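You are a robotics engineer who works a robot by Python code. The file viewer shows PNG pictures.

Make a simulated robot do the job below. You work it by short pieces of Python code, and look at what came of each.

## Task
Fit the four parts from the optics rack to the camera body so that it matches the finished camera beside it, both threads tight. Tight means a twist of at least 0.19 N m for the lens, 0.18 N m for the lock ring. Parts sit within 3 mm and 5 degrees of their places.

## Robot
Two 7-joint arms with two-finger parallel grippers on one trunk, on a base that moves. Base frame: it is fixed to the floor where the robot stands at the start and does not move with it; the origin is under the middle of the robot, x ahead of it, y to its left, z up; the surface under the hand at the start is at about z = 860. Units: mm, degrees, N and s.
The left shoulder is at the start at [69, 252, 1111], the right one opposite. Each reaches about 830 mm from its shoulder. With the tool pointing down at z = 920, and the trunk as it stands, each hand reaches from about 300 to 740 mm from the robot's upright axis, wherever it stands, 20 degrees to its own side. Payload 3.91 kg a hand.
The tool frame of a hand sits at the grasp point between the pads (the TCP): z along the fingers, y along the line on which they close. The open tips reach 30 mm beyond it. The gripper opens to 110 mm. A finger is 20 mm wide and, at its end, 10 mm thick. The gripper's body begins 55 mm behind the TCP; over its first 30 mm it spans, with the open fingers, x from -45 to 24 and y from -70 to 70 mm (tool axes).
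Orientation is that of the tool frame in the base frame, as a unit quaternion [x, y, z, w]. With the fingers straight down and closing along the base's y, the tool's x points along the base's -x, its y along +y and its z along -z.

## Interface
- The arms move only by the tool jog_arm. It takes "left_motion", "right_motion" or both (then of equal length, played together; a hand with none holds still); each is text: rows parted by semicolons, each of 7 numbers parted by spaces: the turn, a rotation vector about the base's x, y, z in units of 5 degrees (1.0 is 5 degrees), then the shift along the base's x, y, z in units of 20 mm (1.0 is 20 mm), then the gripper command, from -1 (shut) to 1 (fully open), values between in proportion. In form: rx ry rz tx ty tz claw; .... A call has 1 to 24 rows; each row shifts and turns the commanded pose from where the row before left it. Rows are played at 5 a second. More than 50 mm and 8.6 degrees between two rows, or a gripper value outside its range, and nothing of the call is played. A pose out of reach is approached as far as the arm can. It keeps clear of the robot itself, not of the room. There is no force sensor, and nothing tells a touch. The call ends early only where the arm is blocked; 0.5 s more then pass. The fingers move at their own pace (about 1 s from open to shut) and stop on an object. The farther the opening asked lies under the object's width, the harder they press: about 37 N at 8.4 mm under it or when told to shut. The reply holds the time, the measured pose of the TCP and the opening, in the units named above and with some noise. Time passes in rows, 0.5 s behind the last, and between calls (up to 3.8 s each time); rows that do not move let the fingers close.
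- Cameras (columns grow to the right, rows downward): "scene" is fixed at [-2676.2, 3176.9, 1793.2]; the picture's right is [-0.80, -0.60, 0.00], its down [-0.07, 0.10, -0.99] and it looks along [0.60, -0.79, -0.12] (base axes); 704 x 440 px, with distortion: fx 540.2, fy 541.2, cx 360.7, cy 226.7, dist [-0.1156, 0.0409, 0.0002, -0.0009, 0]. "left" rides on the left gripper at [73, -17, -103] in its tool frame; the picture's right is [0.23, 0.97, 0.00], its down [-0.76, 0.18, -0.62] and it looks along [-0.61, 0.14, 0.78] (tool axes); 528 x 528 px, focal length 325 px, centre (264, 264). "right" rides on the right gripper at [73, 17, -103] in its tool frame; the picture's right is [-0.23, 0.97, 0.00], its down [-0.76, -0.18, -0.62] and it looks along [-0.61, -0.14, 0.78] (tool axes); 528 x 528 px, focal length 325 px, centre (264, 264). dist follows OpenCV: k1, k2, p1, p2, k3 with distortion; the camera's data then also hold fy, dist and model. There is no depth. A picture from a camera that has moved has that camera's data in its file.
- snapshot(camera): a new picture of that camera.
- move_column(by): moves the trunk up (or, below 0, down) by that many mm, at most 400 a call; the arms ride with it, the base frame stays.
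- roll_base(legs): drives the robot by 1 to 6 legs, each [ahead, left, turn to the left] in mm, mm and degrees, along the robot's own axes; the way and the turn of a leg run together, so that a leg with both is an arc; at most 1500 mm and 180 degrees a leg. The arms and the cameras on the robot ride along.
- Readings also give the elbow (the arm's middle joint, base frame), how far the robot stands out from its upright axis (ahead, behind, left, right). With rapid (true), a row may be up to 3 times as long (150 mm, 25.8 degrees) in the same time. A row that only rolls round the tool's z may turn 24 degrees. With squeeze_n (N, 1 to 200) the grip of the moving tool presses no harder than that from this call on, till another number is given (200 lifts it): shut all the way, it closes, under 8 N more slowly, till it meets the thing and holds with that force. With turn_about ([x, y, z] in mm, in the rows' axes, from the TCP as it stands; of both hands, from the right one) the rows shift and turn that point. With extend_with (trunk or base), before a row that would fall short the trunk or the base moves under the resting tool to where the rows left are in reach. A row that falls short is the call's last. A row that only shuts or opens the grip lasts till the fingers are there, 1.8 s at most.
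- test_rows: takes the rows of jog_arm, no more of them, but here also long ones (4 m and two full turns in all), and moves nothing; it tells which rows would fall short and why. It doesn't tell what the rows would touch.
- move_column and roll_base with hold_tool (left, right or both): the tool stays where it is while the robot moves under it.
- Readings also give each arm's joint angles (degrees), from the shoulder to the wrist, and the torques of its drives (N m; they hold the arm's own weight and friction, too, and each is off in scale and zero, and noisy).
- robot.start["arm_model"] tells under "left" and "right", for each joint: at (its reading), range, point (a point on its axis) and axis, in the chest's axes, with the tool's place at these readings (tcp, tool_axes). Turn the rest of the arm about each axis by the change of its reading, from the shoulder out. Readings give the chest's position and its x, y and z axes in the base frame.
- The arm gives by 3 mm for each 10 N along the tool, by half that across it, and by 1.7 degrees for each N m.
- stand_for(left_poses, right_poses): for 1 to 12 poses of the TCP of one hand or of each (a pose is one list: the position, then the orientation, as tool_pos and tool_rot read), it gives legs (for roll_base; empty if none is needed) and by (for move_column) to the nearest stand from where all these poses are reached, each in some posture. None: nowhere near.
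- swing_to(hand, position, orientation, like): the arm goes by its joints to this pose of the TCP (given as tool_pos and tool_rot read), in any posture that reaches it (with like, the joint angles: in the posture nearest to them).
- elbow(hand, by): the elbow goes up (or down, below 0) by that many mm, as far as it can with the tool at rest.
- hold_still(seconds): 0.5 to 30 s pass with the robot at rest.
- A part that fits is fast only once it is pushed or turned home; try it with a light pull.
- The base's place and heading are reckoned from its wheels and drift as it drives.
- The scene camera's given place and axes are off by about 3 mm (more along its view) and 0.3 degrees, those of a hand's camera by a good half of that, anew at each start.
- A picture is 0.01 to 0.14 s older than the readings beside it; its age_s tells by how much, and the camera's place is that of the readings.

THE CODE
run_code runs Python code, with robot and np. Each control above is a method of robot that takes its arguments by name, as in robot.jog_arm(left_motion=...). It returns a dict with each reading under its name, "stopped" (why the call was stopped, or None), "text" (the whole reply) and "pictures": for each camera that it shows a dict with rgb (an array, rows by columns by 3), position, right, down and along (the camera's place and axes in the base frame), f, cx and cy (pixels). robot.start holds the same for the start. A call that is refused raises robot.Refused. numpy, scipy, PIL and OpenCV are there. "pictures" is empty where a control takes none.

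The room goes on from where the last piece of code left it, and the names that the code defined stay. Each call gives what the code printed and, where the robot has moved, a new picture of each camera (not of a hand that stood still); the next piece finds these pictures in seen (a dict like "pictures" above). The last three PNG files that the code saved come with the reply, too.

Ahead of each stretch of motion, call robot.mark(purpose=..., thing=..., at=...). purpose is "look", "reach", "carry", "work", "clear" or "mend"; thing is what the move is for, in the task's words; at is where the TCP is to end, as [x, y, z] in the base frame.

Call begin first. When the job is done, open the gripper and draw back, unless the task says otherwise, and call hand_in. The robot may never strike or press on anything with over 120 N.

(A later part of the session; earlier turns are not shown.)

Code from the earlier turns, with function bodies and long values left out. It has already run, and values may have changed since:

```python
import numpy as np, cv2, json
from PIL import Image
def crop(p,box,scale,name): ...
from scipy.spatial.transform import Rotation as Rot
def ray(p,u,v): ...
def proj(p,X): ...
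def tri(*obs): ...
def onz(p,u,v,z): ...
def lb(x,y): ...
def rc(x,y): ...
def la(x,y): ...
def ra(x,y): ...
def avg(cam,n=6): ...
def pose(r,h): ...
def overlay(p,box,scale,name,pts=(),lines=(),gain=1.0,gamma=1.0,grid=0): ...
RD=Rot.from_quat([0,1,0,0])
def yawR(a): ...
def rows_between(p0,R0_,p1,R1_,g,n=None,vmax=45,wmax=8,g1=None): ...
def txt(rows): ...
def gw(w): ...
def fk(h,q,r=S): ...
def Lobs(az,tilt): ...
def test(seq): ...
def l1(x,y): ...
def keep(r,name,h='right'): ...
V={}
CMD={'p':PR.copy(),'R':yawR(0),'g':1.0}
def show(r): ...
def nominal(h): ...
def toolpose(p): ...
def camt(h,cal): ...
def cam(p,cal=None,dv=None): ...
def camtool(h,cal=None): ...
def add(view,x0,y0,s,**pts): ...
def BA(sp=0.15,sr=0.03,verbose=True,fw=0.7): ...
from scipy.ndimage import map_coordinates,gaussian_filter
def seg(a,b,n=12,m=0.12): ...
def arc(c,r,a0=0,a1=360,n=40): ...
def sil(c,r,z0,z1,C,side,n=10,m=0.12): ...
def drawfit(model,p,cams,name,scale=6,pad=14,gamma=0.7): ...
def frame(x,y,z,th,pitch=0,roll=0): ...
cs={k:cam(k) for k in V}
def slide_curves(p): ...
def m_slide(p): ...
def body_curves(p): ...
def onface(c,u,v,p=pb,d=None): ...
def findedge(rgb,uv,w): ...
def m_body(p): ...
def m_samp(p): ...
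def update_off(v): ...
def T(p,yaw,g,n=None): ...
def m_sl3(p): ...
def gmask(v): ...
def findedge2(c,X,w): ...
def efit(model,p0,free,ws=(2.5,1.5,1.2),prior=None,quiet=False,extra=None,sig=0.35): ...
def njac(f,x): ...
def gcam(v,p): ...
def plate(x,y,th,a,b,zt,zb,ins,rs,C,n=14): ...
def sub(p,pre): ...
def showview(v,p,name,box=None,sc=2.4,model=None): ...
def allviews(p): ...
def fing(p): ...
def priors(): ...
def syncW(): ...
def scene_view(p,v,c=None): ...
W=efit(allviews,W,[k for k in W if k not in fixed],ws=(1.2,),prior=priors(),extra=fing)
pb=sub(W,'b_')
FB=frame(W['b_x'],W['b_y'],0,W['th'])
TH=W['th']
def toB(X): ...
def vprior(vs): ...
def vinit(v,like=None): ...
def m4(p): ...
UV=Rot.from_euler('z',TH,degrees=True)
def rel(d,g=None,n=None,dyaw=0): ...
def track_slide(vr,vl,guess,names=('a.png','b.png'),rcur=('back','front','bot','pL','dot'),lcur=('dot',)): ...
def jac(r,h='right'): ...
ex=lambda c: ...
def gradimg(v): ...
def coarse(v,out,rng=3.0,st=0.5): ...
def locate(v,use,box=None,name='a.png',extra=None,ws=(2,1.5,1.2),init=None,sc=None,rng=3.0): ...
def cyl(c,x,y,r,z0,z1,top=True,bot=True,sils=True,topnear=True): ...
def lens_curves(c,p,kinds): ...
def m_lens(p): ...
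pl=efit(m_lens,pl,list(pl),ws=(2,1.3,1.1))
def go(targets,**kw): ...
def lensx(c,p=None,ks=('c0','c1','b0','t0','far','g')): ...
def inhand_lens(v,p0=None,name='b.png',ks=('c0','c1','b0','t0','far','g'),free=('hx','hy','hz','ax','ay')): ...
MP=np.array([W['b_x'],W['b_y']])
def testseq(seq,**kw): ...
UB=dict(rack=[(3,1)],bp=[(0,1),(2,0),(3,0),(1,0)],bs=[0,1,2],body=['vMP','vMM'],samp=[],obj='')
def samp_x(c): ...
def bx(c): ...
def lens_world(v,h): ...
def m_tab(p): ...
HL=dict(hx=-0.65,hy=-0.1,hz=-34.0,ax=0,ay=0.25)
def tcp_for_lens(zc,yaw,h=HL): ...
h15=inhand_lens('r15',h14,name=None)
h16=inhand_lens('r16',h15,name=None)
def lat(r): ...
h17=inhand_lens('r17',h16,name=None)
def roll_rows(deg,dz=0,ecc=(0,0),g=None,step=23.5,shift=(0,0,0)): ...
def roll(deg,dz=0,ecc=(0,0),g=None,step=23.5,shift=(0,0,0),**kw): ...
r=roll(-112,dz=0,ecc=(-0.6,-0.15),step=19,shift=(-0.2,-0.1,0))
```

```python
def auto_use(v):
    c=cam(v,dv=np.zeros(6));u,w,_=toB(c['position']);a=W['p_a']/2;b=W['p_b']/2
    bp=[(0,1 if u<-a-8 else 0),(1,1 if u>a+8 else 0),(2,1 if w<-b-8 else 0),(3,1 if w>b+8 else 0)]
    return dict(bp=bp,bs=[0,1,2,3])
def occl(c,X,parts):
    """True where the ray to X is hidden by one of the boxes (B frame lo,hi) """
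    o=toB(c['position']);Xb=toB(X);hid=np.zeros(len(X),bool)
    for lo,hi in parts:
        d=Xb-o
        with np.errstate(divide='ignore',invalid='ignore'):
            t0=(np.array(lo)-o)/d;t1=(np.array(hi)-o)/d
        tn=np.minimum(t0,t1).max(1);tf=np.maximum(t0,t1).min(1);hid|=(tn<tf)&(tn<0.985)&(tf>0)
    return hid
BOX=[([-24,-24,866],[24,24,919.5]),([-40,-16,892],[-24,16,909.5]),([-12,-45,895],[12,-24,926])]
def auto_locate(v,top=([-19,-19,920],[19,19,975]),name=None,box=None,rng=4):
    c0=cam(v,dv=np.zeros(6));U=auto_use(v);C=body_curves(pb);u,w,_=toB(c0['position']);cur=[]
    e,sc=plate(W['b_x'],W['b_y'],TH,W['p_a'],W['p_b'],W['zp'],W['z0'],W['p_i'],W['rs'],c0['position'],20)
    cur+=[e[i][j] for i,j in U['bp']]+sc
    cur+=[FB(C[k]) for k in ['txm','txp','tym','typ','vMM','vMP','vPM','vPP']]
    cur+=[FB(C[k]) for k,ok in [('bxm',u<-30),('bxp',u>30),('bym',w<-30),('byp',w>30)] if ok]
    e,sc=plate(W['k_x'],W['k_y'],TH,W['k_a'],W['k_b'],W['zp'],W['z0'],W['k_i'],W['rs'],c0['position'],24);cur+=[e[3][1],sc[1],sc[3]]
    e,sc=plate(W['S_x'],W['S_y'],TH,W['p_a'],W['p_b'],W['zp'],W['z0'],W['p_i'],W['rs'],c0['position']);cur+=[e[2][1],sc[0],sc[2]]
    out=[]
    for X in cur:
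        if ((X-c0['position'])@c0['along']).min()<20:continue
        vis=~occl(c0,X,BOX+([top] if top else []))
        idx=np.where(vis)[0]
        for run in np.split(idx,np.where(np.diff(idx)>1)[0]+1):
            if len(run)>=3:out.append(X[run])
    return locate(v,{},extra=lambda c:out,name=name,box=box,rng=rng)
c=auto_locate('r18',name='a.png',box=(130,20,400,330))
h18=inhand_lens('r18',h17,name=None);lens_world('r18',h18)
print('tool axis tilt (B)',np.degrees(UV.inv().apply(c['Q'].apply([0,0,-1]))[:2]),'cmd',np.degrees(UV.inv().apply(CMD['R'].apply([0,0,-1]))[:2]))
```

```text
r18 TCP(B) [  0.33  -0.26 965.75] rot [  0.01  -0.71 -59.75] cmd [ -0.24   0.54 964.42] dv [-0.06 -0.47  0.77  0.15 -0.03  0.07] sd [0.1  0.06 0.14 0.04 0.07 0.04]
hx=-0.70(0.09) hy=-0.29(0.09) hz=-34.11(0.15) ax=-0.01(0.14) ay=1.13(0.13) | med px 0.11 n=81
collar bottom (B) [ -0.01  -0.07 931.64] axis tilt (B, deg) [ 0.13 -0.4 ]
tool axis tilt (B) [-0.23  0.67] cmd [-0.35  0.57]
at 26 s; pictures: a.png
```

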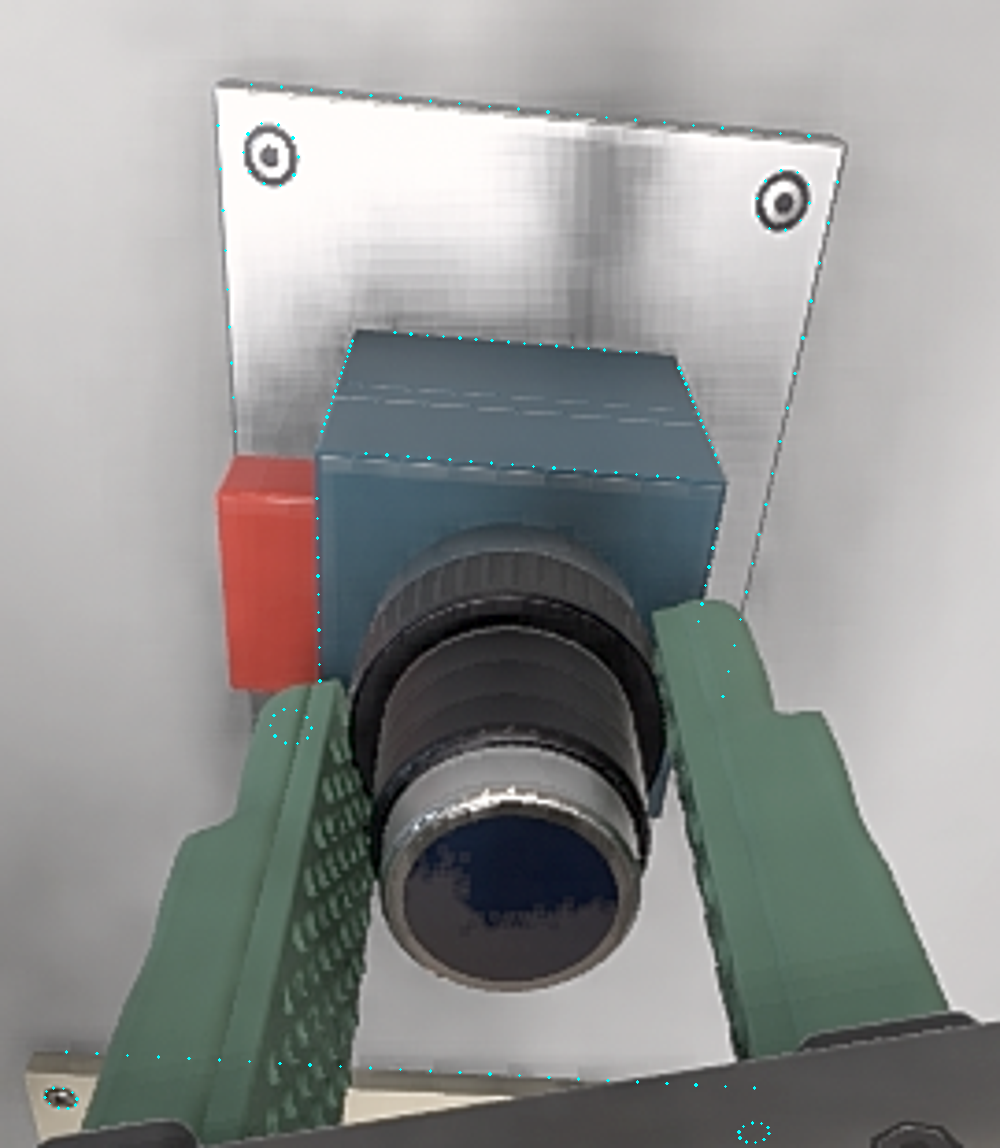

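```python
def cyaw():return (CMD['R']*RD.inv()).as_euler('xyz',degrees=True)[2]
def chain(parts,**kw):
    """parts: list of callables returning (rows,p,R,g) using CMD"""
    save=dict(CMD);rows=[]
    try:
        for f in parts:
            rw,p,Rr,g=f();rows+=rw;CMD.update(p=p,R=Rr,g=g)
        r=robot.jog_arm(right_motion=txt(rows),**kw)
    except Exception:
        CMD.update(save);raise
    show(r)
    for l in r['text'].split('\n'):
        if 'reach' in l or 'short' in l or 'block' in l:print('  !',l)
    lat(r);return r
def mv(d=(0,0,0),R=None,g=None,n=1):
    def f():
        Rr=CMD['R'] if R is None else R;gg=CMD['g'] if g is None else g;p=CMD['p']+UV.apply(d)
        return rows_between(CMD['p'],CMD['R'],p,Rr,gg,n=n),p,Rr,gg
    return f
def rl(*a,**k):return lambda:roll_rows(*a,**k)
r=chain([mv((-0.35,-0.8,0),yawR(cyaw()-8)),rl(-207,dz=-0.6,ecc=(-0.6,-0.2))])
keep(r,'r19');keep(r,'l10','left')
c=auto_locate('r19',name='a.png',box=(130,20,400,330))
h19=inhand_lens('r19',h18,name=None);lens_world('r19',h19)
print('tool axis tilt (B)',np.degrees(UV.inv().apply(c['Q'].apply([0,0,-1]))[:2]))
```

```text
t 28.5 stopped None | pos [544.3, 108.9, 963.6] rot(err,yaw) [ 0.49 -0.14 85.38] w 37.0
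   q [116.1, -12.2, -76.1, 53.6, -100.3, 100.1, 159.3] tau [22.74, 0.43, 7.23, 1.12, -0.22, 0.14, -0.04]
  lateral force by arm (u,v) [ 0.11 -1.14] tau7 -0.04 tau1,3 22.74 7.23
r19 TCP(B) [  0.19   0.36 965.54] rot [ 0.42  0.03 85.3 ] cmd [ -0.89   0.94 963.82] dv [ 1.91 -2.74  0.65 -0.2   0.01 -0.02] sd [0.08 0.11 0.16 0.07 0.05 0.04]
hx=-1.11(0.10) hy=0.19(0.10) hz=-33.60(0.15) ax=0.19(0.16) ay=1.07(0.17) | med px 0.22 n=86
collar bottom (B) [ -0.56  -0.58 931.95] axis tilt (B, deg) [0.91 0.87]
tool axis tilt (B) [ 0.4 -0.1]
at 28 s; pictures: scene, right, a.png
```

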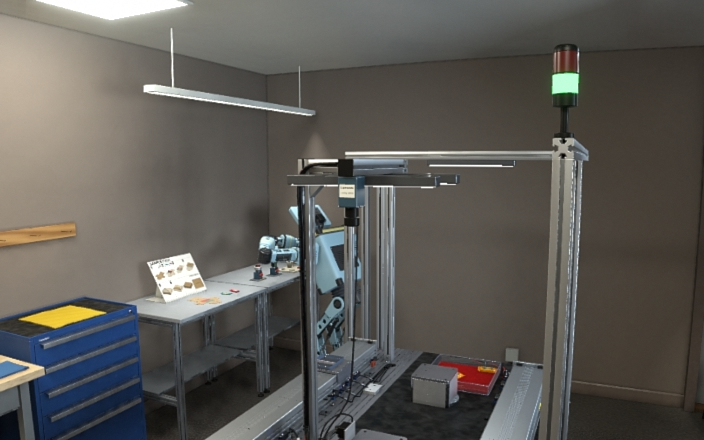

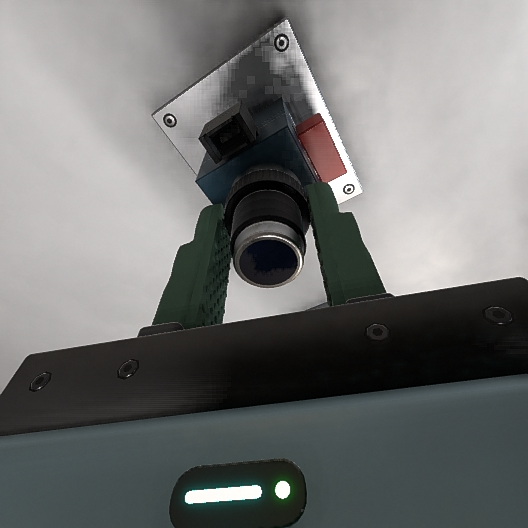

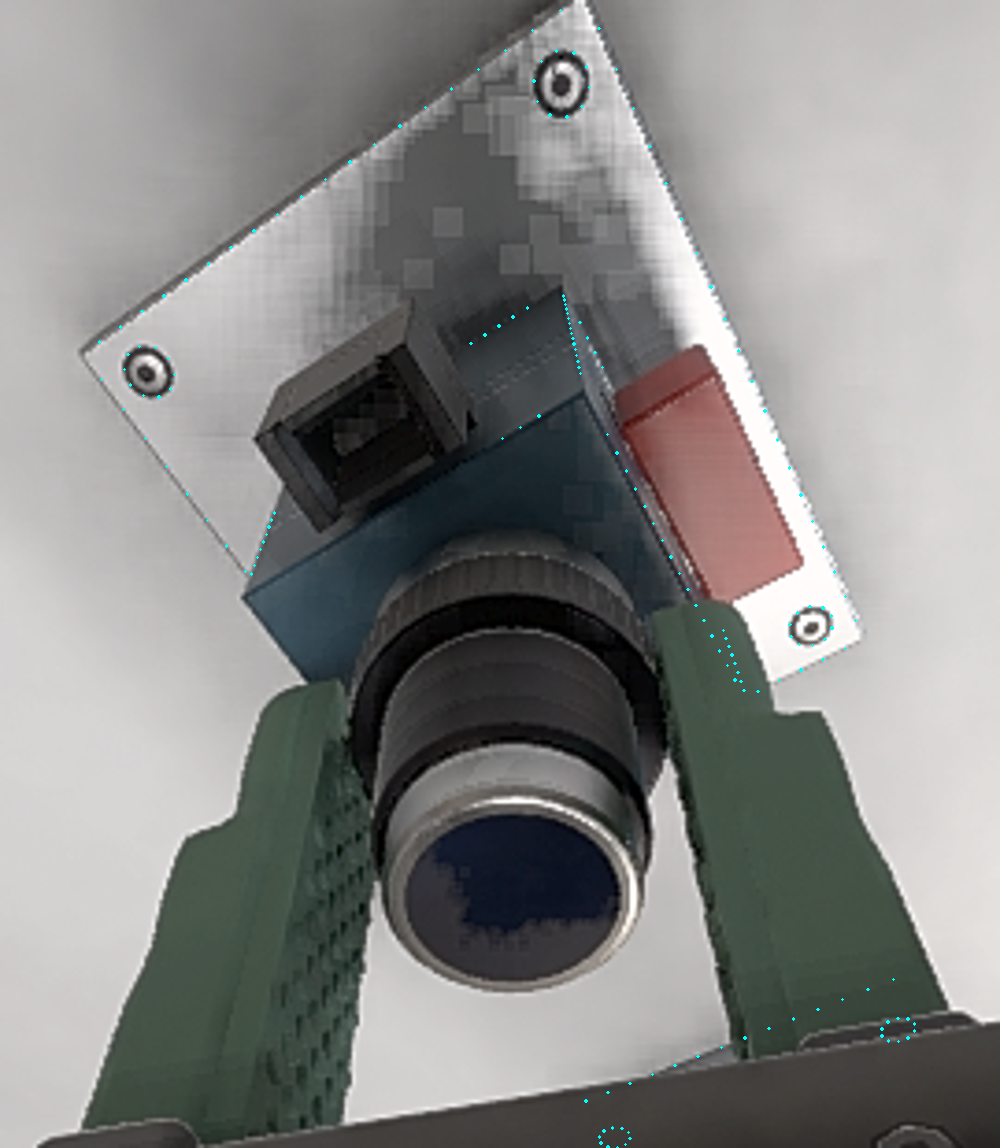

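```python
UL=dict(bp=[(3,1),(0,1)],bs=[0,1,3],body=['typ','byp','vMP','vPP'],samp=['txm','typ','bxm','byp','vMM','vMP','vPP'],ss=[0,3])
def tiles(vs,box,sc,name,gamma=0.6):
    ims=[Image.fromarray(((V[v]['rgb']/255.)**gamma*255).astype(np.uint8)).crop(box) for v in vs];w,h=ims[0].size
    o=Image.new('RGB',(w*sc*len(vs),h*sc))
    for i,im in enumerate(ims):o.paste(im.resize((w*sc,h*sc),Image.BICUBIC),(i*w*sc,0))
    o.save(name)
tiles(['l8','l9','l10'],(180,170,250,255),7,'a.png')
def lens_height(v,ks=('c0','c1','t0','far'),z0=932,name=None,free=('z',)):
    c=locate(v,UL,name=None,init='l1');c['mask']=gmask(v)
    def m(p):
        q=dict(pl);q.update(x=MP[0]+p['x'],y=MP[1]+p['y']);return [(c,X+[0,0,p['z']-pl['c0']]) for X in lens_curves(c,q,ks)]
    p=efit(m,dict(x=0,y=0,z=z0),list(free),ws=(2.5,1.5))
    if name:drawfit(m,p,[c],name,gamma=0.6)
    return p
for v in ['l9','l10']:
    for ks in [('c0',),('t0',),('far',)]:lens_height(v,ks)
lens_height('l10',name='b.png')
```

```text
l9 TCP(B) [ -95.94  188.5  1047.04] rot [  0.16 -35.12 -41.94] cmd [ -0.89   0.94 963.82] dv [ 0.19  1.01 -1.35 -0.06 -0.19  0.07] sd [0.25 0.14 0.19 0.04 0.08 0.03]
z=930.14(0.19) | med px 0.30 n=12
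l9 TCP(B) [ -95.94  188.5  1047.04] rot [  0.16 -35.12 -41.94] cmd [ -0.89   0.94 963.82] dv [ 0.19  1.01 -1.35 -0.06 -0.19  0.07] sd [0.25 0.14 0.19 0.04 0.08 0.03]
z=932.18(0.16) | med px 0.11 n=12
l9 TCP(B) [ -95.94  188.5  1047.04] rot [  0.16 -35.12 -41.94] cmd [ -0.89   0.94 963.82] dv [ 0.19  1.01 -1.35 -0.06 -0.19  0.07] sd [0.25 0.14 0.19 0.04 0.08 0.03]
z=930.72(0.12) | med px 0.09 n=15
l10 TCP(B) [ -95.29  189.24 1046.68] rot [  0.08 -35.11 -41.89] cmd [ -0.89   0.94 963.82] dv [ 0.26  0.99 -1.43 -0.06 -0.16  0.06] sd [0.26 0.14 0.2  0.04 0.08 0.03]
z=929.44(0.21) | med px 0.14 n=8
l10 TCP(B) [ -95.29  189.24 1046.68] rot [  0.08 -35.11 -41.89] cmd [ -0.89   0.94 963.82] dv [ 0.26  0.99 -1.43 -0.06 -0.16  0.06] sd [0.26 0.14 0.2  0.04 0.08 0.03]
z=931.39(0.20) | med px 0.00 n=5
l10 TCP(B) [ -95.29  189.24 1046.68] rot [  0.08 -35.11 -41.89] cmd [ -0.89   0.94 963.82] dv [ 0.26  0.99 -1.43 -0.06 -0.16  0.06] sd [0.26 0.14 0.2  0.04 0.08 0.03]
z=930.26(0.29) | med px 0.05 n=3
l10 TCP(B) [ -95.29  189.24 1046.68] rot [  0.08 -35.11 -41.89] cmd [ -0.89   0.94 963.82] dv [ 0.26  0.99 -1.43 -0.06 -0.16  0.06] sd [0.26 0.14 0.2  0.04 0.08 0.03]
z=931.27(0.18) | med px 0.29 n=16
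at 28 s; pictures: a.png, b.png
```

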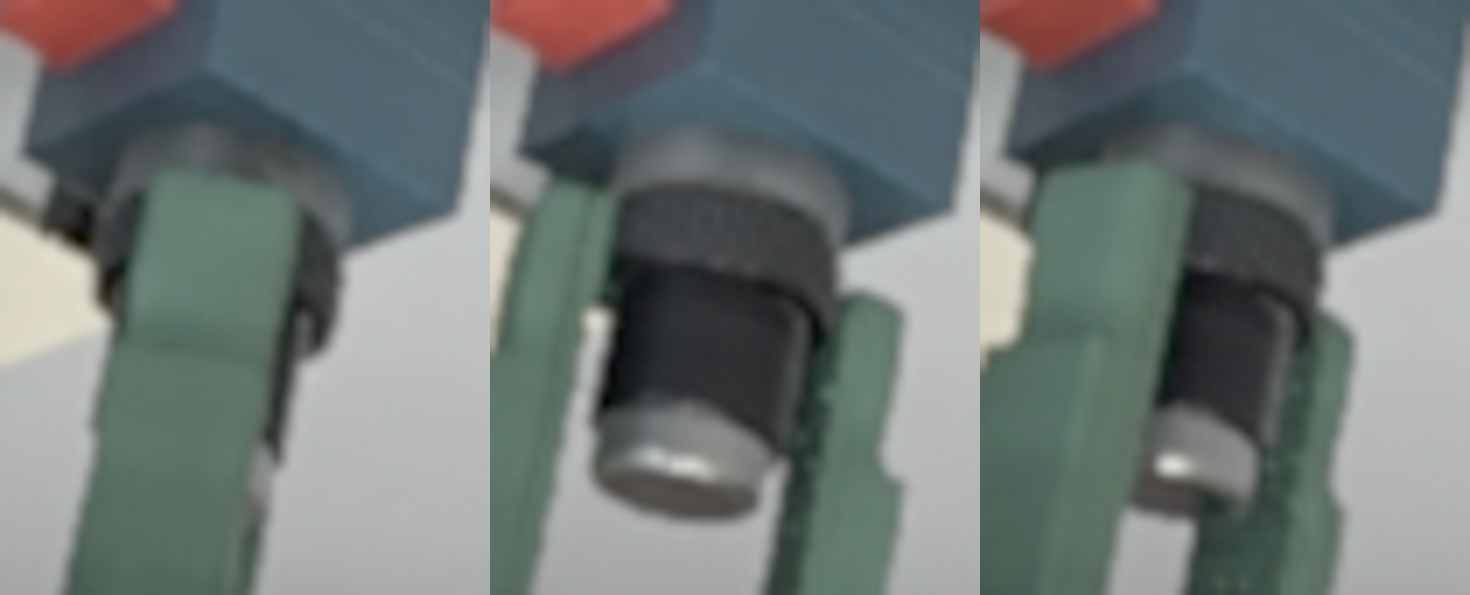

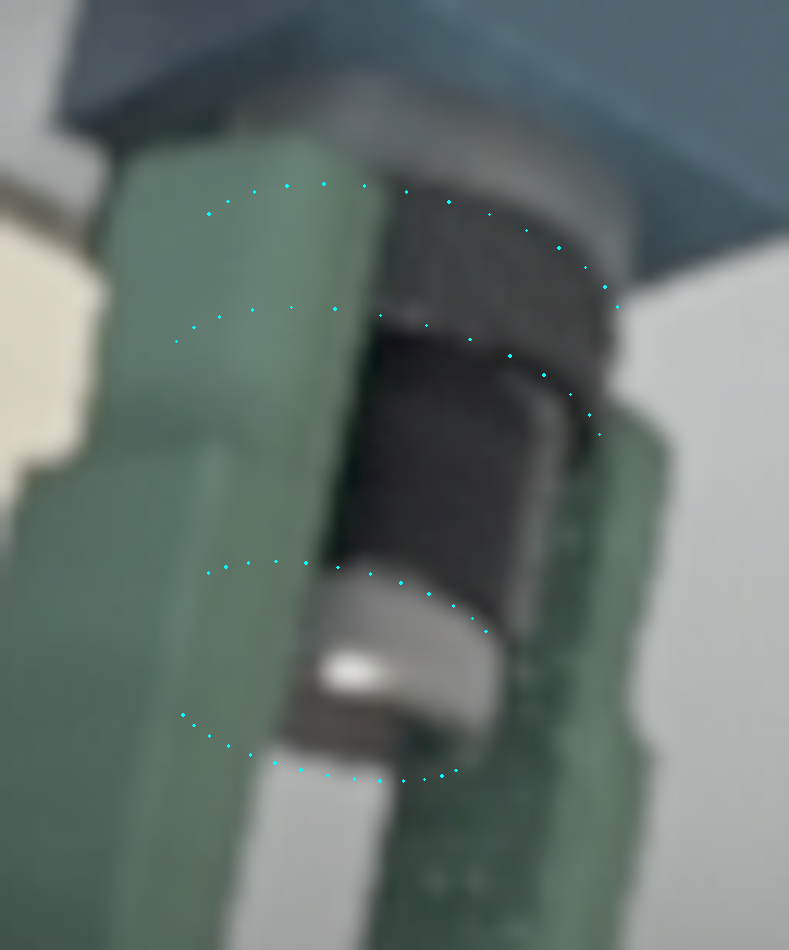

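```python
cs['l6']=locate('l6',UL,name=None,init='l1')
def m_stack(p):
    out=[];x,y=p['x'],p['y']
    for v in ['l0','l6']:
        c=cs[v];C=c['position'];az=np.degrees(np.arctan2(C[1]-y,C[0]-x))
        cur=[arc([x,y,p['zg']],pl['rg'],az+100,az+260,14),arc([x,y,p['zn']],W['N_r'],az+100,az+260,16),arc([x,y,p['zl']],p['rl'],az-70,az+70,16),arc([x,y,p['zlb']],p['ro'],az-60,az+60,16),arc([x,y,p['zl']],W['N_r'],az-60,az+60,12)]
        if v=='l6':cur+=[arc([x,y,p['zn']],W['N_ri'],az-60,az+60,12),arc([x,y,p['zc']],pl['rc'],az-30,az+30,8)]+[sil([x,y],p['ro'],p['zlb'],p['zl'],C,s,8) for s in (1,-1)]
        else:cur+=[arc([x,y,p['zl']],p['ro'],az+100,az+260,16)]
        out+=[(c,X) for X in cur]
    return out
pst=dict(x=W['S_x'],y=W['S_y'],zg=970,zn=973,zl=962.5,zlb=940,zc=928.5,rl=27.9,ro=29)
pst=efit(m_stack,pst,list(pst),ws=(4,2.5,1.5),prior=dict(x=0.3,y=0.3,rl=0.3))
drawfit(m_stack,pst,[cs['l6'],cs['l0']],'a.png')
```

```text
l6 TCP(B) [ -95.16  189.27 1047.36] rot [ -0.02 -35.03 -41.82] cmd [ -0.89   0.94 963.82] dv [ 0.18  0.22 -1.47  0.03 -0.03  0.07] sd [0.26 0.14 0.2  0.04 0.08 0.03]
x=519.82(0.11) y=305.61(0.04) zg=974.07(0.12) zn=973.12(0.09) zl=962.41(0.11) zlb=940.03(0.12) zc=931.73(0.17) rl=27.88(0.11) ro=28.93(0.06) | med px 0.20 n=196
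at 28 s; pictures: a.png
```

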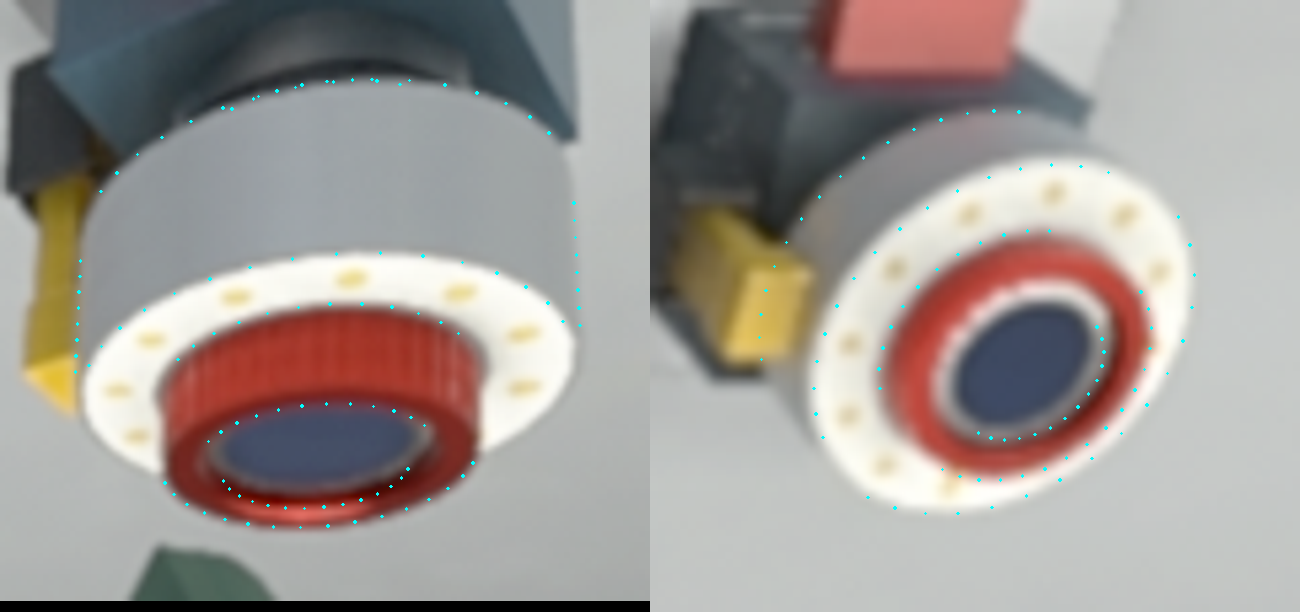

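```python
robot.mark(purpose='work',thing='lens',at=[MP[0],MP[1],963])
r=chain([mv(g=gw(46)),rl(326)])
keep(r,'r20');keep(r,'l11','left')
c=auto_locate('r20',name=None)
h20=inhand_lens('r20',dict(h19,hz=-32.5),name='b.png');lens_world('r20',h20)
print('tool axis tilt (B)',np.degrees(UV.inv().apply(c['Q'].apply([0,0,-1]))[:2]))
```

```text
t 32.4 stopped None | pos [544.5, 108.5, 962.8] rot(err,yaw) [ 0.62 -0.04 51.18] w 45.9
   q [119.9, -11.3, -83.0, 54.0, -92.7, 95.8, -166.0] tau [25.74, -0.43, 9.44, 0.53, 0.05, 0.06, -0.07]
  lateral force by arm (u,v) [-0.64 -0.08] tau7 -0.07 tau1,3 25.74 9.44
r20 TCP(B) [ -0.06   0.1  963.61] rot [ 0.63 -0.06 51.19] cmd [ -0.89   0.94 963.82] dv [-0.82 -2.42  1.26  0.01  0.07 -0.01] sd [0.09 0.09 0.14 0.05 0.06 0.04]
hx=-0.76(0.10) hy=-0.47(0.08) hz=-31.72(0.14) ax=-0.53(0.13) ay=0.85(0.16) | med px 0.19 n=90
collar bottom (B) [ -0.56  -0.44 931.89] axis tilt (B, deg) [0.68 0.41]
tool axis tilt (B) [ 0.34 -0.53]
at 32 s; pictures: scene, right, b.png
```

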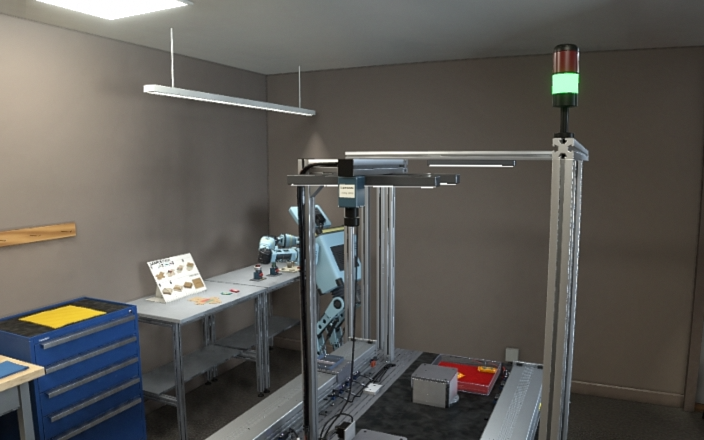

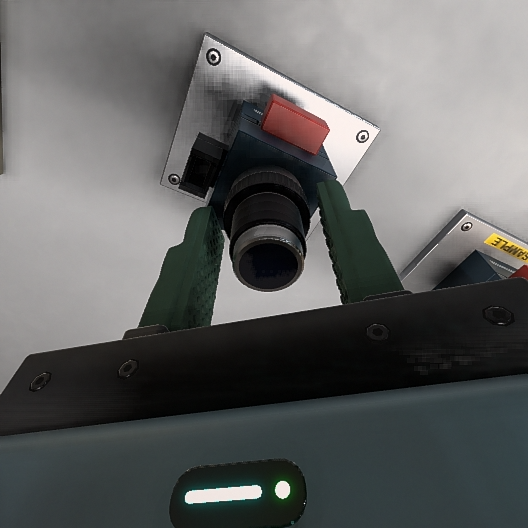

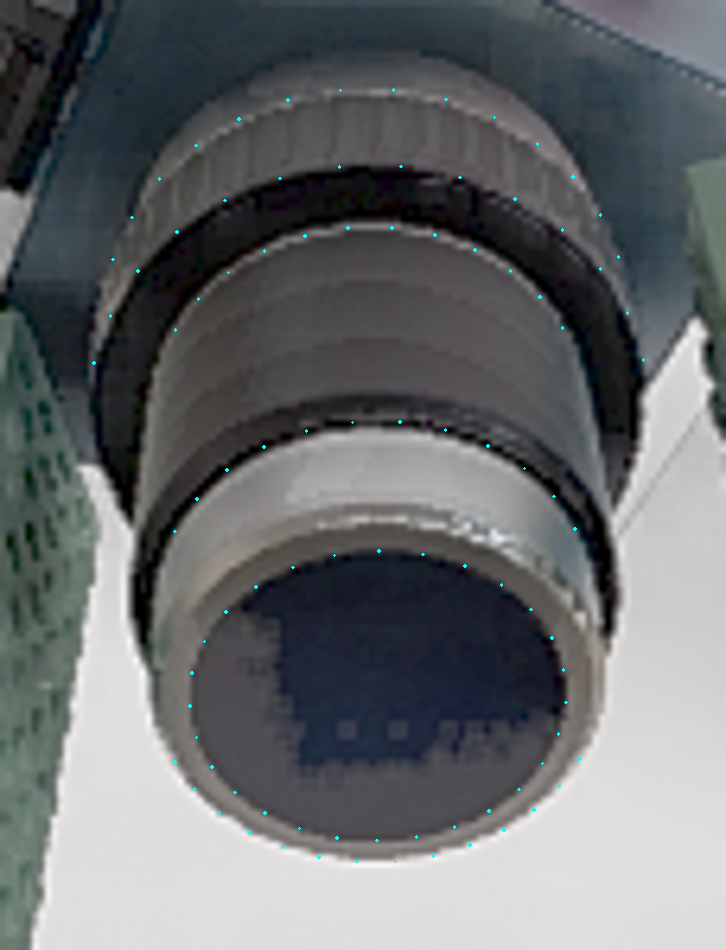

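```python
def lens_z(v,z0=931):
    c=gcam(v,W)
    def m(p):
        q=dict(pl);q.update(x=MP[0],y=MP[1]);return [(c,X+[0,0,p['z']-pl['c0']]) for X in lens_curves(c,q,('c0','c1','b0','t0','far','g'))]
    print(v,end=' ');return efit(m,dict(z=z0),['z'],ws=(2.5,1.5))['z']
for v in ['r17','r18','r19','r20']:lens_z(v,931.5)
r=chain([mv(g=-1),rl(-326,dz=-1.0,step=23.5)],squeeze_n=8)
keep(r,'r21');keep(r,'l12','left')
c=auto_locate('r21',name=None);lens_z('r21',930.5)
for ks in [('c0',),('t0',),('far',)]:lens_height('l12',ks,z0=930)
```

```text
r17 z=931.69(0.05) | med px 0.39 n=85
r18 z=931.98(0.05) | med px 0.18 n=80
r19 z=931.84(0.05) | med px 0.30 n=82
r20 z=931.66(0.05) | med px 0.28 n=89
t 36.4 stopped None | pos [543.2, 109.7, 960.4] rot(err,yaw) [ 0.48  0.18 85.06] w 37.0
   q [117.8, -12.2, -78.0, 53.3, -98.0, 99.4, 159.8] tau [24.19, -2.04, 9.37, 0.65, -0.14, -0.45, -0.01]
  lateral force by arm (u,v) [1.48 1.22] tau7 -0.01 tau1,3 24.19 9.37
r21 TCP(B) [  0.15   0.11 962.43] rot [ 0.5   0.34 85.04] cmd [ -0.89   0.94 962.82] dv [ 1.9  -2.3   0.68 -0.2  -0.02  0.11] sd [0.07 0.11 0.15 0.07 0.05 0.04]
r21 z=931.17(0.05) | med px 0.29 n=86
l12 TCP(B) [ -95.41  188.82 1046.87] rot [  0.08 -35.08 -41.9 ] cmd [ -0.89   0.94 962.82] dv [ 0.25  0.95 -1.3  -0.05 -0.14  0.06] sd [0.26 0.14 0.2  0.04 0.08 0.03]
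z=929.70(0.24) | med px 0.17 n=7
l12 TCP(B) [ -95.41  188.82 1046.87] rot [  0.08 -35.08 -41.9 ] cmd [ -0.89   0.94 962.82] dv [ 0.25  0.95 -1.3  -0.05 -0.14  0.06] sd [0.26 0.14 0.2  0.04 0.08 0.03]
z=930.76(0.21) | med px 0.07 n=5
l12 TCP(B) [ -95.41  188.82 1046.87] rot [  0.08 -35.08 -41.9 ] cmd [ -0.89   0.94 962.82] dv [ 0.25  0.95 -1.3  -0.05 -0.14  0.06] sd [0.26 0.14 0.2  0.04 0.08 0.03]
z=929.60(0.29) | med px 0.05 n=3
at 36 s; pictures: scene, right
```

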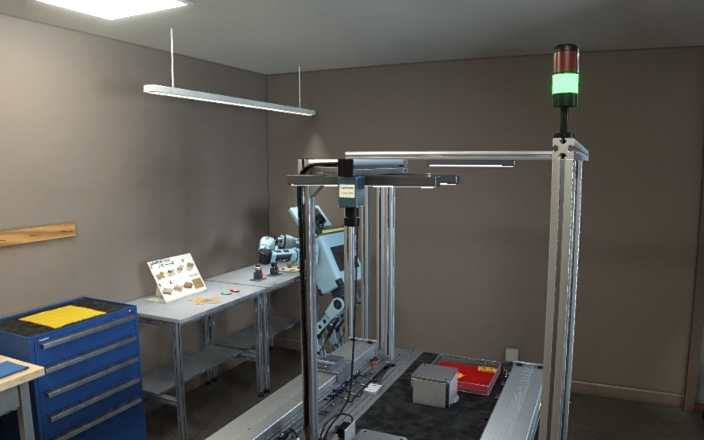

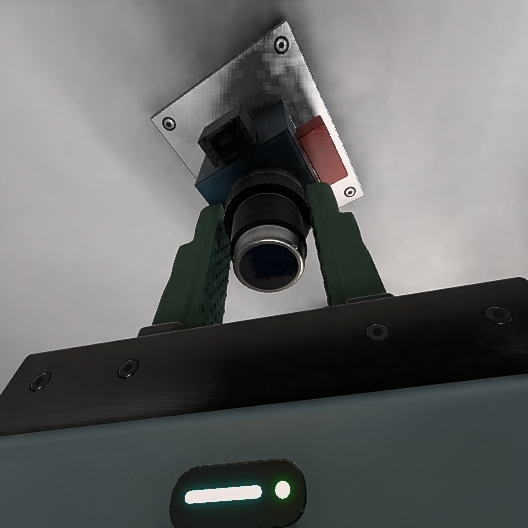

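```python
def stroke(nm,dz=-0.72,sq=8,deg=326,ow=45,lz=930):
    chain([mv(g=gw(ow)),rl(deg)])
    r=chain([mv(g=-1),rl(-deg,dz=dz)],squeeze_n=sq)
    keep(r,'r'+nm);keep(r,'l'+nm,'left');return r
def lcheck(nm,z0):
    auto_locate('r'+nm,name=None);lens_z('r'+nm,z0+0.5)
    import io,contextlib
    with contextlib.redirect_stdout(io.StringIO()):zs=[lens_height('l'+nm,ks,z0=z0)['z'] for ks in [('c0',),('t0',),('far',)]]
    print('left z',np.round(zs,2))
r=stroke('22',dz=-0.5);lcheck('22',929.5)
```

```text
t 40.1 stopped None | pos [543.6, 110.2, 960.4] rot(err,yaw) [ 0.46 -0.09 51.08] w 44.9
   q [121.1, -11.4, -84.1, 53.9, -91.2, 95.4, -165.8] tau [26.13, -0.39, 9.8, -0.15, 0.0, 0.04, 0.02]
  lateral force by arm (u,v) [-0.4  -0.15] tau7 0.02 tau1,3 26.13 9.8
t 44.2 stopped None | pos [543.1, 108.3, 960.8] rot(err,yaw) [ 0.57 -0.06 85.06] w 37.2
   q [117.4, -12.1, -77.2, 53.4, -98.7, 99.7, 159.6] tau [25.48, -0.37, 9.45, 0.79, -0.56, -0.22, -0.01]
  lateral force by arm (u,v) [ 2.37 -0.81] tau7 -0.01 tau1,3 25.48 9.45
r22 TCP(B) [  0.25   0.14 961.76] rot [ 0.59  0.25 84.98] cmd [ -0.89   0.94 962.32] dv [ 0.56 -1.81  1.13 -0.34 -0.03 -0.05] sd [0.08 0.12 0.17 0.07 0.06 0.06]
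r22 z=930.51(0.06) | med px 0.34 n=78
left z [929.03 929.88 928.7 ]
at 44 s; pictures: scene
```

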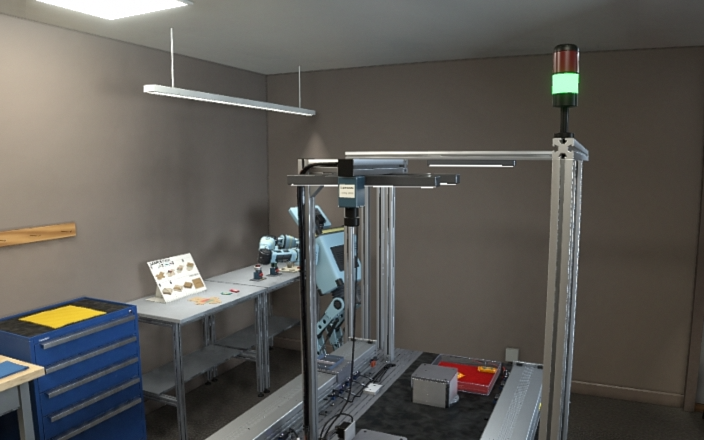

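```python
r=stroke('23',dz=-0.6);lcheck('23',928.7)
```

```text
t 48.0 stopped None | pos [543.4, 108.9, 962.2] rot(err,yaw) [ 0.21 -0.1  51.7 ] w 45.2
   q [121.1, -11.3, -84.0, 54.1, -91.4, 95.5, -166.1] tau [24.58, 0.54, 9.73, -0.16, 0.12, -0.01, -0.09]
  lateral force by arm (u,v) [-0.7   0.36] tau7 -0.09 tau1,3 24.58 9.73
t 52.3 stopped None | pos [543.2, 108.6, 960.9] rot(err,yaw) [ 0.17 -0.16 85.22] w 37.4
   q [117.1, -11.9, -78.1, 54.0, -98.5, 98.9, 159.8] tau [25.27, 0.25, 9.61, 0.95, -0.01, -0.04, 0.1]
  lateral force by arm (u,v) [-0.15  0.11] tau7 0.1 tau1,3 25.27 9.61
r23 TCP(B) [  0.06   0.36 961.93] rot [ 0.26  0.14 85.27] cmd [ -0.89   0.94 961.72] dv [ 1.66 -2.72  1.25 -0.27  0.02  0.05] sd [0.07 0.11 0.16 0.07 0.05 0.04]
r23 z=930.13(0.05) | med px 0.31 n=80
left z [928.9  929.83 928.59]
at 52 s; pictures: scene
```

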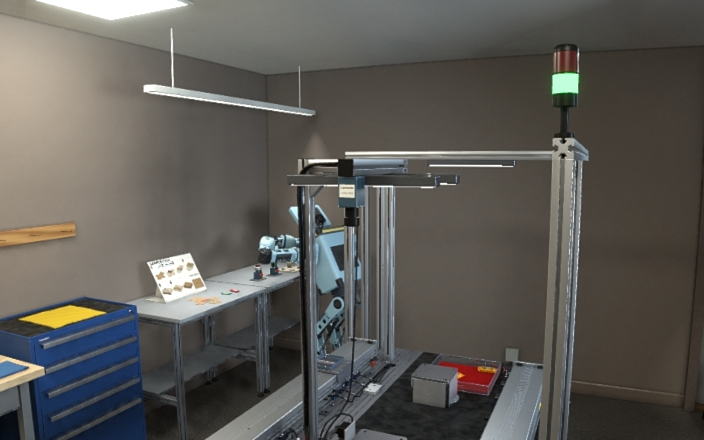

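```python
def taus(n=4):
    a=[]
    for i in range(n):
        r=robot.hold_still(seconds=0.5);a.append(r['right_joint torques'][6])
    print(r['t'],a,np.mean(a));return np.mean(a)
taus(4)
tiles(['r21','r22','r23'],(220,155,320,295),5,'a.png',gamma=0.5)
```

```text
54.3 [0.04, -0.04, 0.02, 0.04] 0.015
at 54 s; pictures: scene, a.png
```

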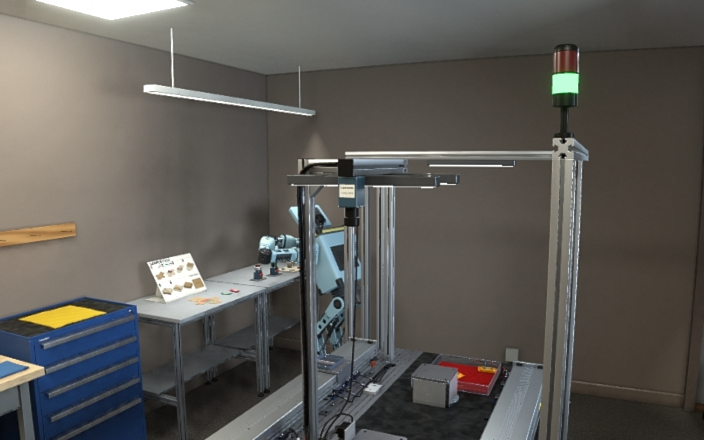

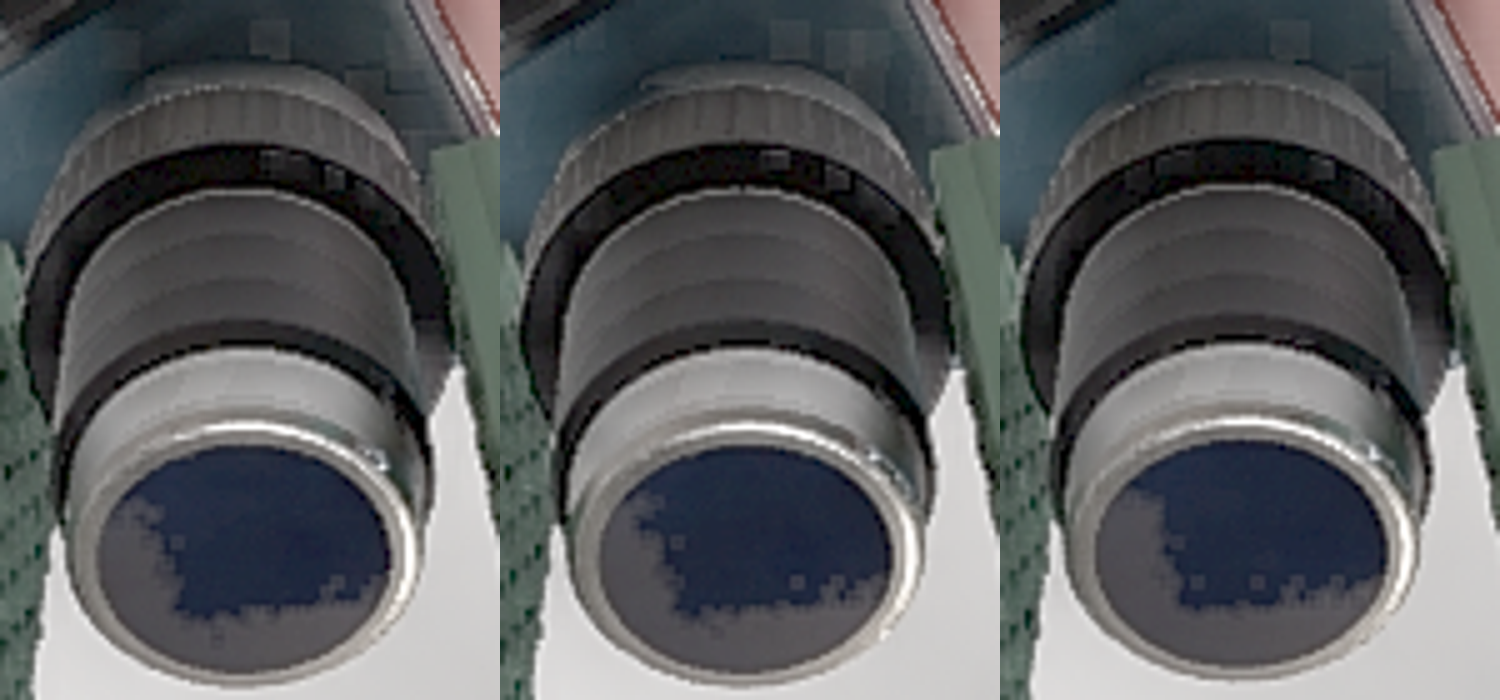

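```python
def knurl(v,r_,z0,z1,N=None,rng=(20,90),ctr=None):
    c=gcam(v,W);ctr=MP if ctr is None else ctr;C=c['position'];az=np.degrees(np.arctan2(C[1]-ctr[1],C[0]-ctr[0]))
    a=np.arange(az-45,az+45,0.25);g=V[v]['rgb'].astype(float).mean(2);s=0
    for z in np.linspace(z0,z1,8):
        uv=proj(c,np.stack([ctr[0]+r_*np.cos(np.radians(a)),ctr[1]+r_*np.sin(np.radians(a)),0*a+z],1));s=s+map_coordinates(g,[uv[:,1]-.5,uv[:,0]-.5],order=1)
    s=s-gaussian_filter(s,25);s*=np.hanning(len(s))
    Ns=np.arange(*rng) if N is None else np.array([N]);F=np.array([(s*np.exp(-1j*n*np.radians(a))).sum() for n in Ns]);k=np.abs(F).argmax()
    ph=(-np.degrees(np.angle(F[k]))/Ns[k])%(360/Ns[k])
    print(v,'N',Ns[k],'amp %.0f'%abs(F[k]),'world phase deg %.2f of %.2f'%(ph,360/Ns[k]),'hand yaw %.2f'%(c['Q']*RD.inv()).as_euler('xyz',degrees=True)[2]);return ph
for v in ['r21','r22','r23']:knurl(v,pl['rc'],932.5,939)
r=chain([mv(g=-1),rl(-8,step=4)],squeeze_n=16)
keep(r,'r24');auto_locate('r24',name=None);knurl('r24',pl['rc'],932.5,939);lens_z('r24',930)
```

```text
r21 N 45 amp 1403 world phase deg 7.50 of 8.00 hand yaw 85.04
r22 N 45 amp 1379 world phase deg 2.31 of 8.00 hand yaw 84.98
r23 N 46 amp 1315 world phase deg 3.31 of 7.83 hand yaw 85.27
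t 55.4 stopped None | pos [543.4, 108.7, 960.9] rot(err,yaw) [ 0.25 -0.05 77.5 ] w 37.4
   q [116.9, -11.9, -77.8, 54.1, -98.8, 98.9, 167.6] tau [25.47, -0.17, 10.02, 1.19, 0.01, 0.06, 0.15]
  lateral force by arm (u,v) [-0.5  -0.19] tau7 0.15 tau1,3 25.47 10.02
r24 TCP(B) [  0.09   0.37 962.18] rot [ 0.21  0.05 77.56] cmd [ -0.89   0.94 961.72] dv [ 1.04 -2.08  0.75 -0.11  0.05  0.09] sd [0.08 0.08 0.13 0.05 0.05 0.04]
r24 N 45 amp 1479 world phase deg 5.77 of 8.00 hand yaw 77.56
r24 z=930.24(0.05) | med px 0.32 n=81
at 55 s; pictures: scene, right
```

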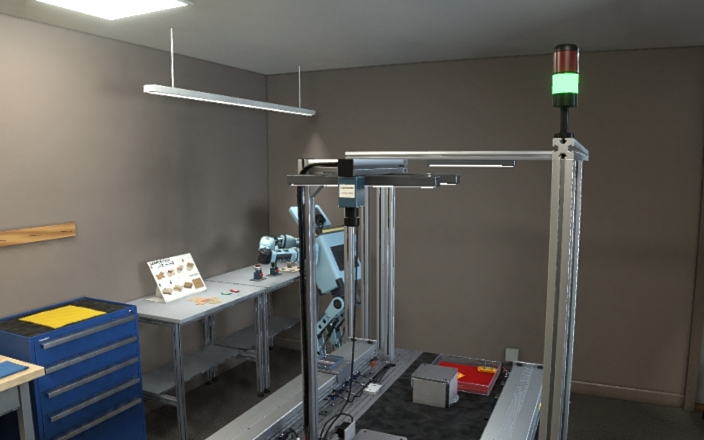

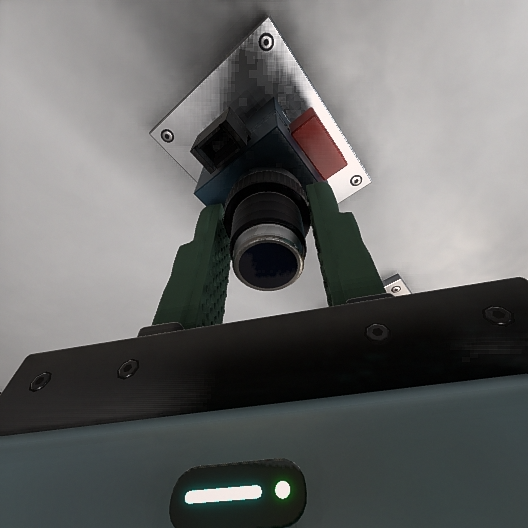

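```python
knurl('r23',pl['rc'],932.5,939,N=45)
r=chain([mv(g=gw(44)),rl(115),mv(g=-1),rl(-20,step=7)],squeeze_n=20)
keep(r,'r25');auto_locate('r25',name=None);knurl('r25',pl['rc'],932.5,939,N=45);lens_z('r25',930)
```

```text
r23 N 45 amp 1304 world phase deg 5.79 of 8.00 hand yaw 85.27
t 58.8 stopped None | pos [545.3, 107.7, 962.3] rot(err,yaw) [  0.44   0.26 172.66] w 37.4
   q [118.1, -11.8, -80.2, 53.9, -96.9, 98.0, 72.6] tau [24.03, -2.66, 9.05, 1.23, 0.28, -0.25, 0.3]
  lateral force by arm (u,v) [-0.62  1.69] tau7 0.3 tau1,3 24.03 9.05
r25 TCP(B) [  1.79  -0.79 962.14] rot [  0.48   0.39 172.63] cmd [ -0.89   0.94 961.72] dv [ 2.06 -2.11  0.59 -0.11 -0.03  0.05] sd [0.07 0.08 0.13 0.05 0.05 0.03]
r25 N 45 amp 1268 world phase deg 7.05 of 8.00 hand yaw 172.63
r25 z=930.15(0.06) | med px 0.34 n=80
at 59 s; pictures: scene, right
```

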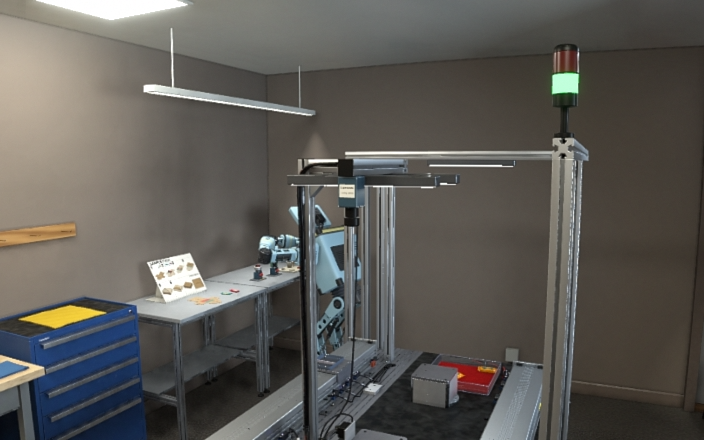

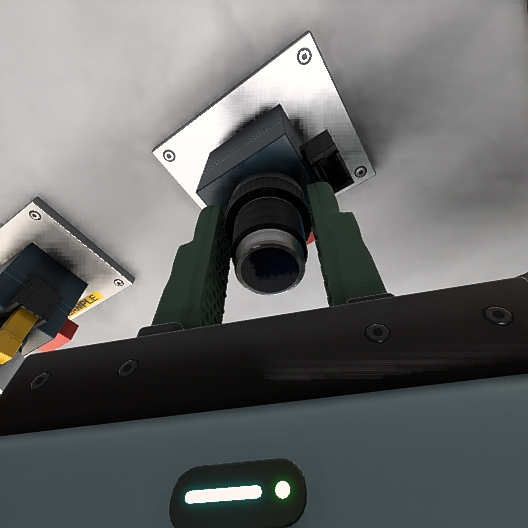

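```python
for v in ['r12','r13','r16','r21','r24','r25','r11','r1']:cs[v]=gcam(v,W)
overlay(V['r12'],(0,35,100,125),10,'a.png',gamma=0.8)
overlay(V['r24'],(180,95,260,175),12,'b.png',gamma=0.4)
overlay(V['r16'],(170,120,240,205),12,'c.png',gamma=0.4)
```

```text
at 59 s; pictures: a.png, b.png, c.png
```

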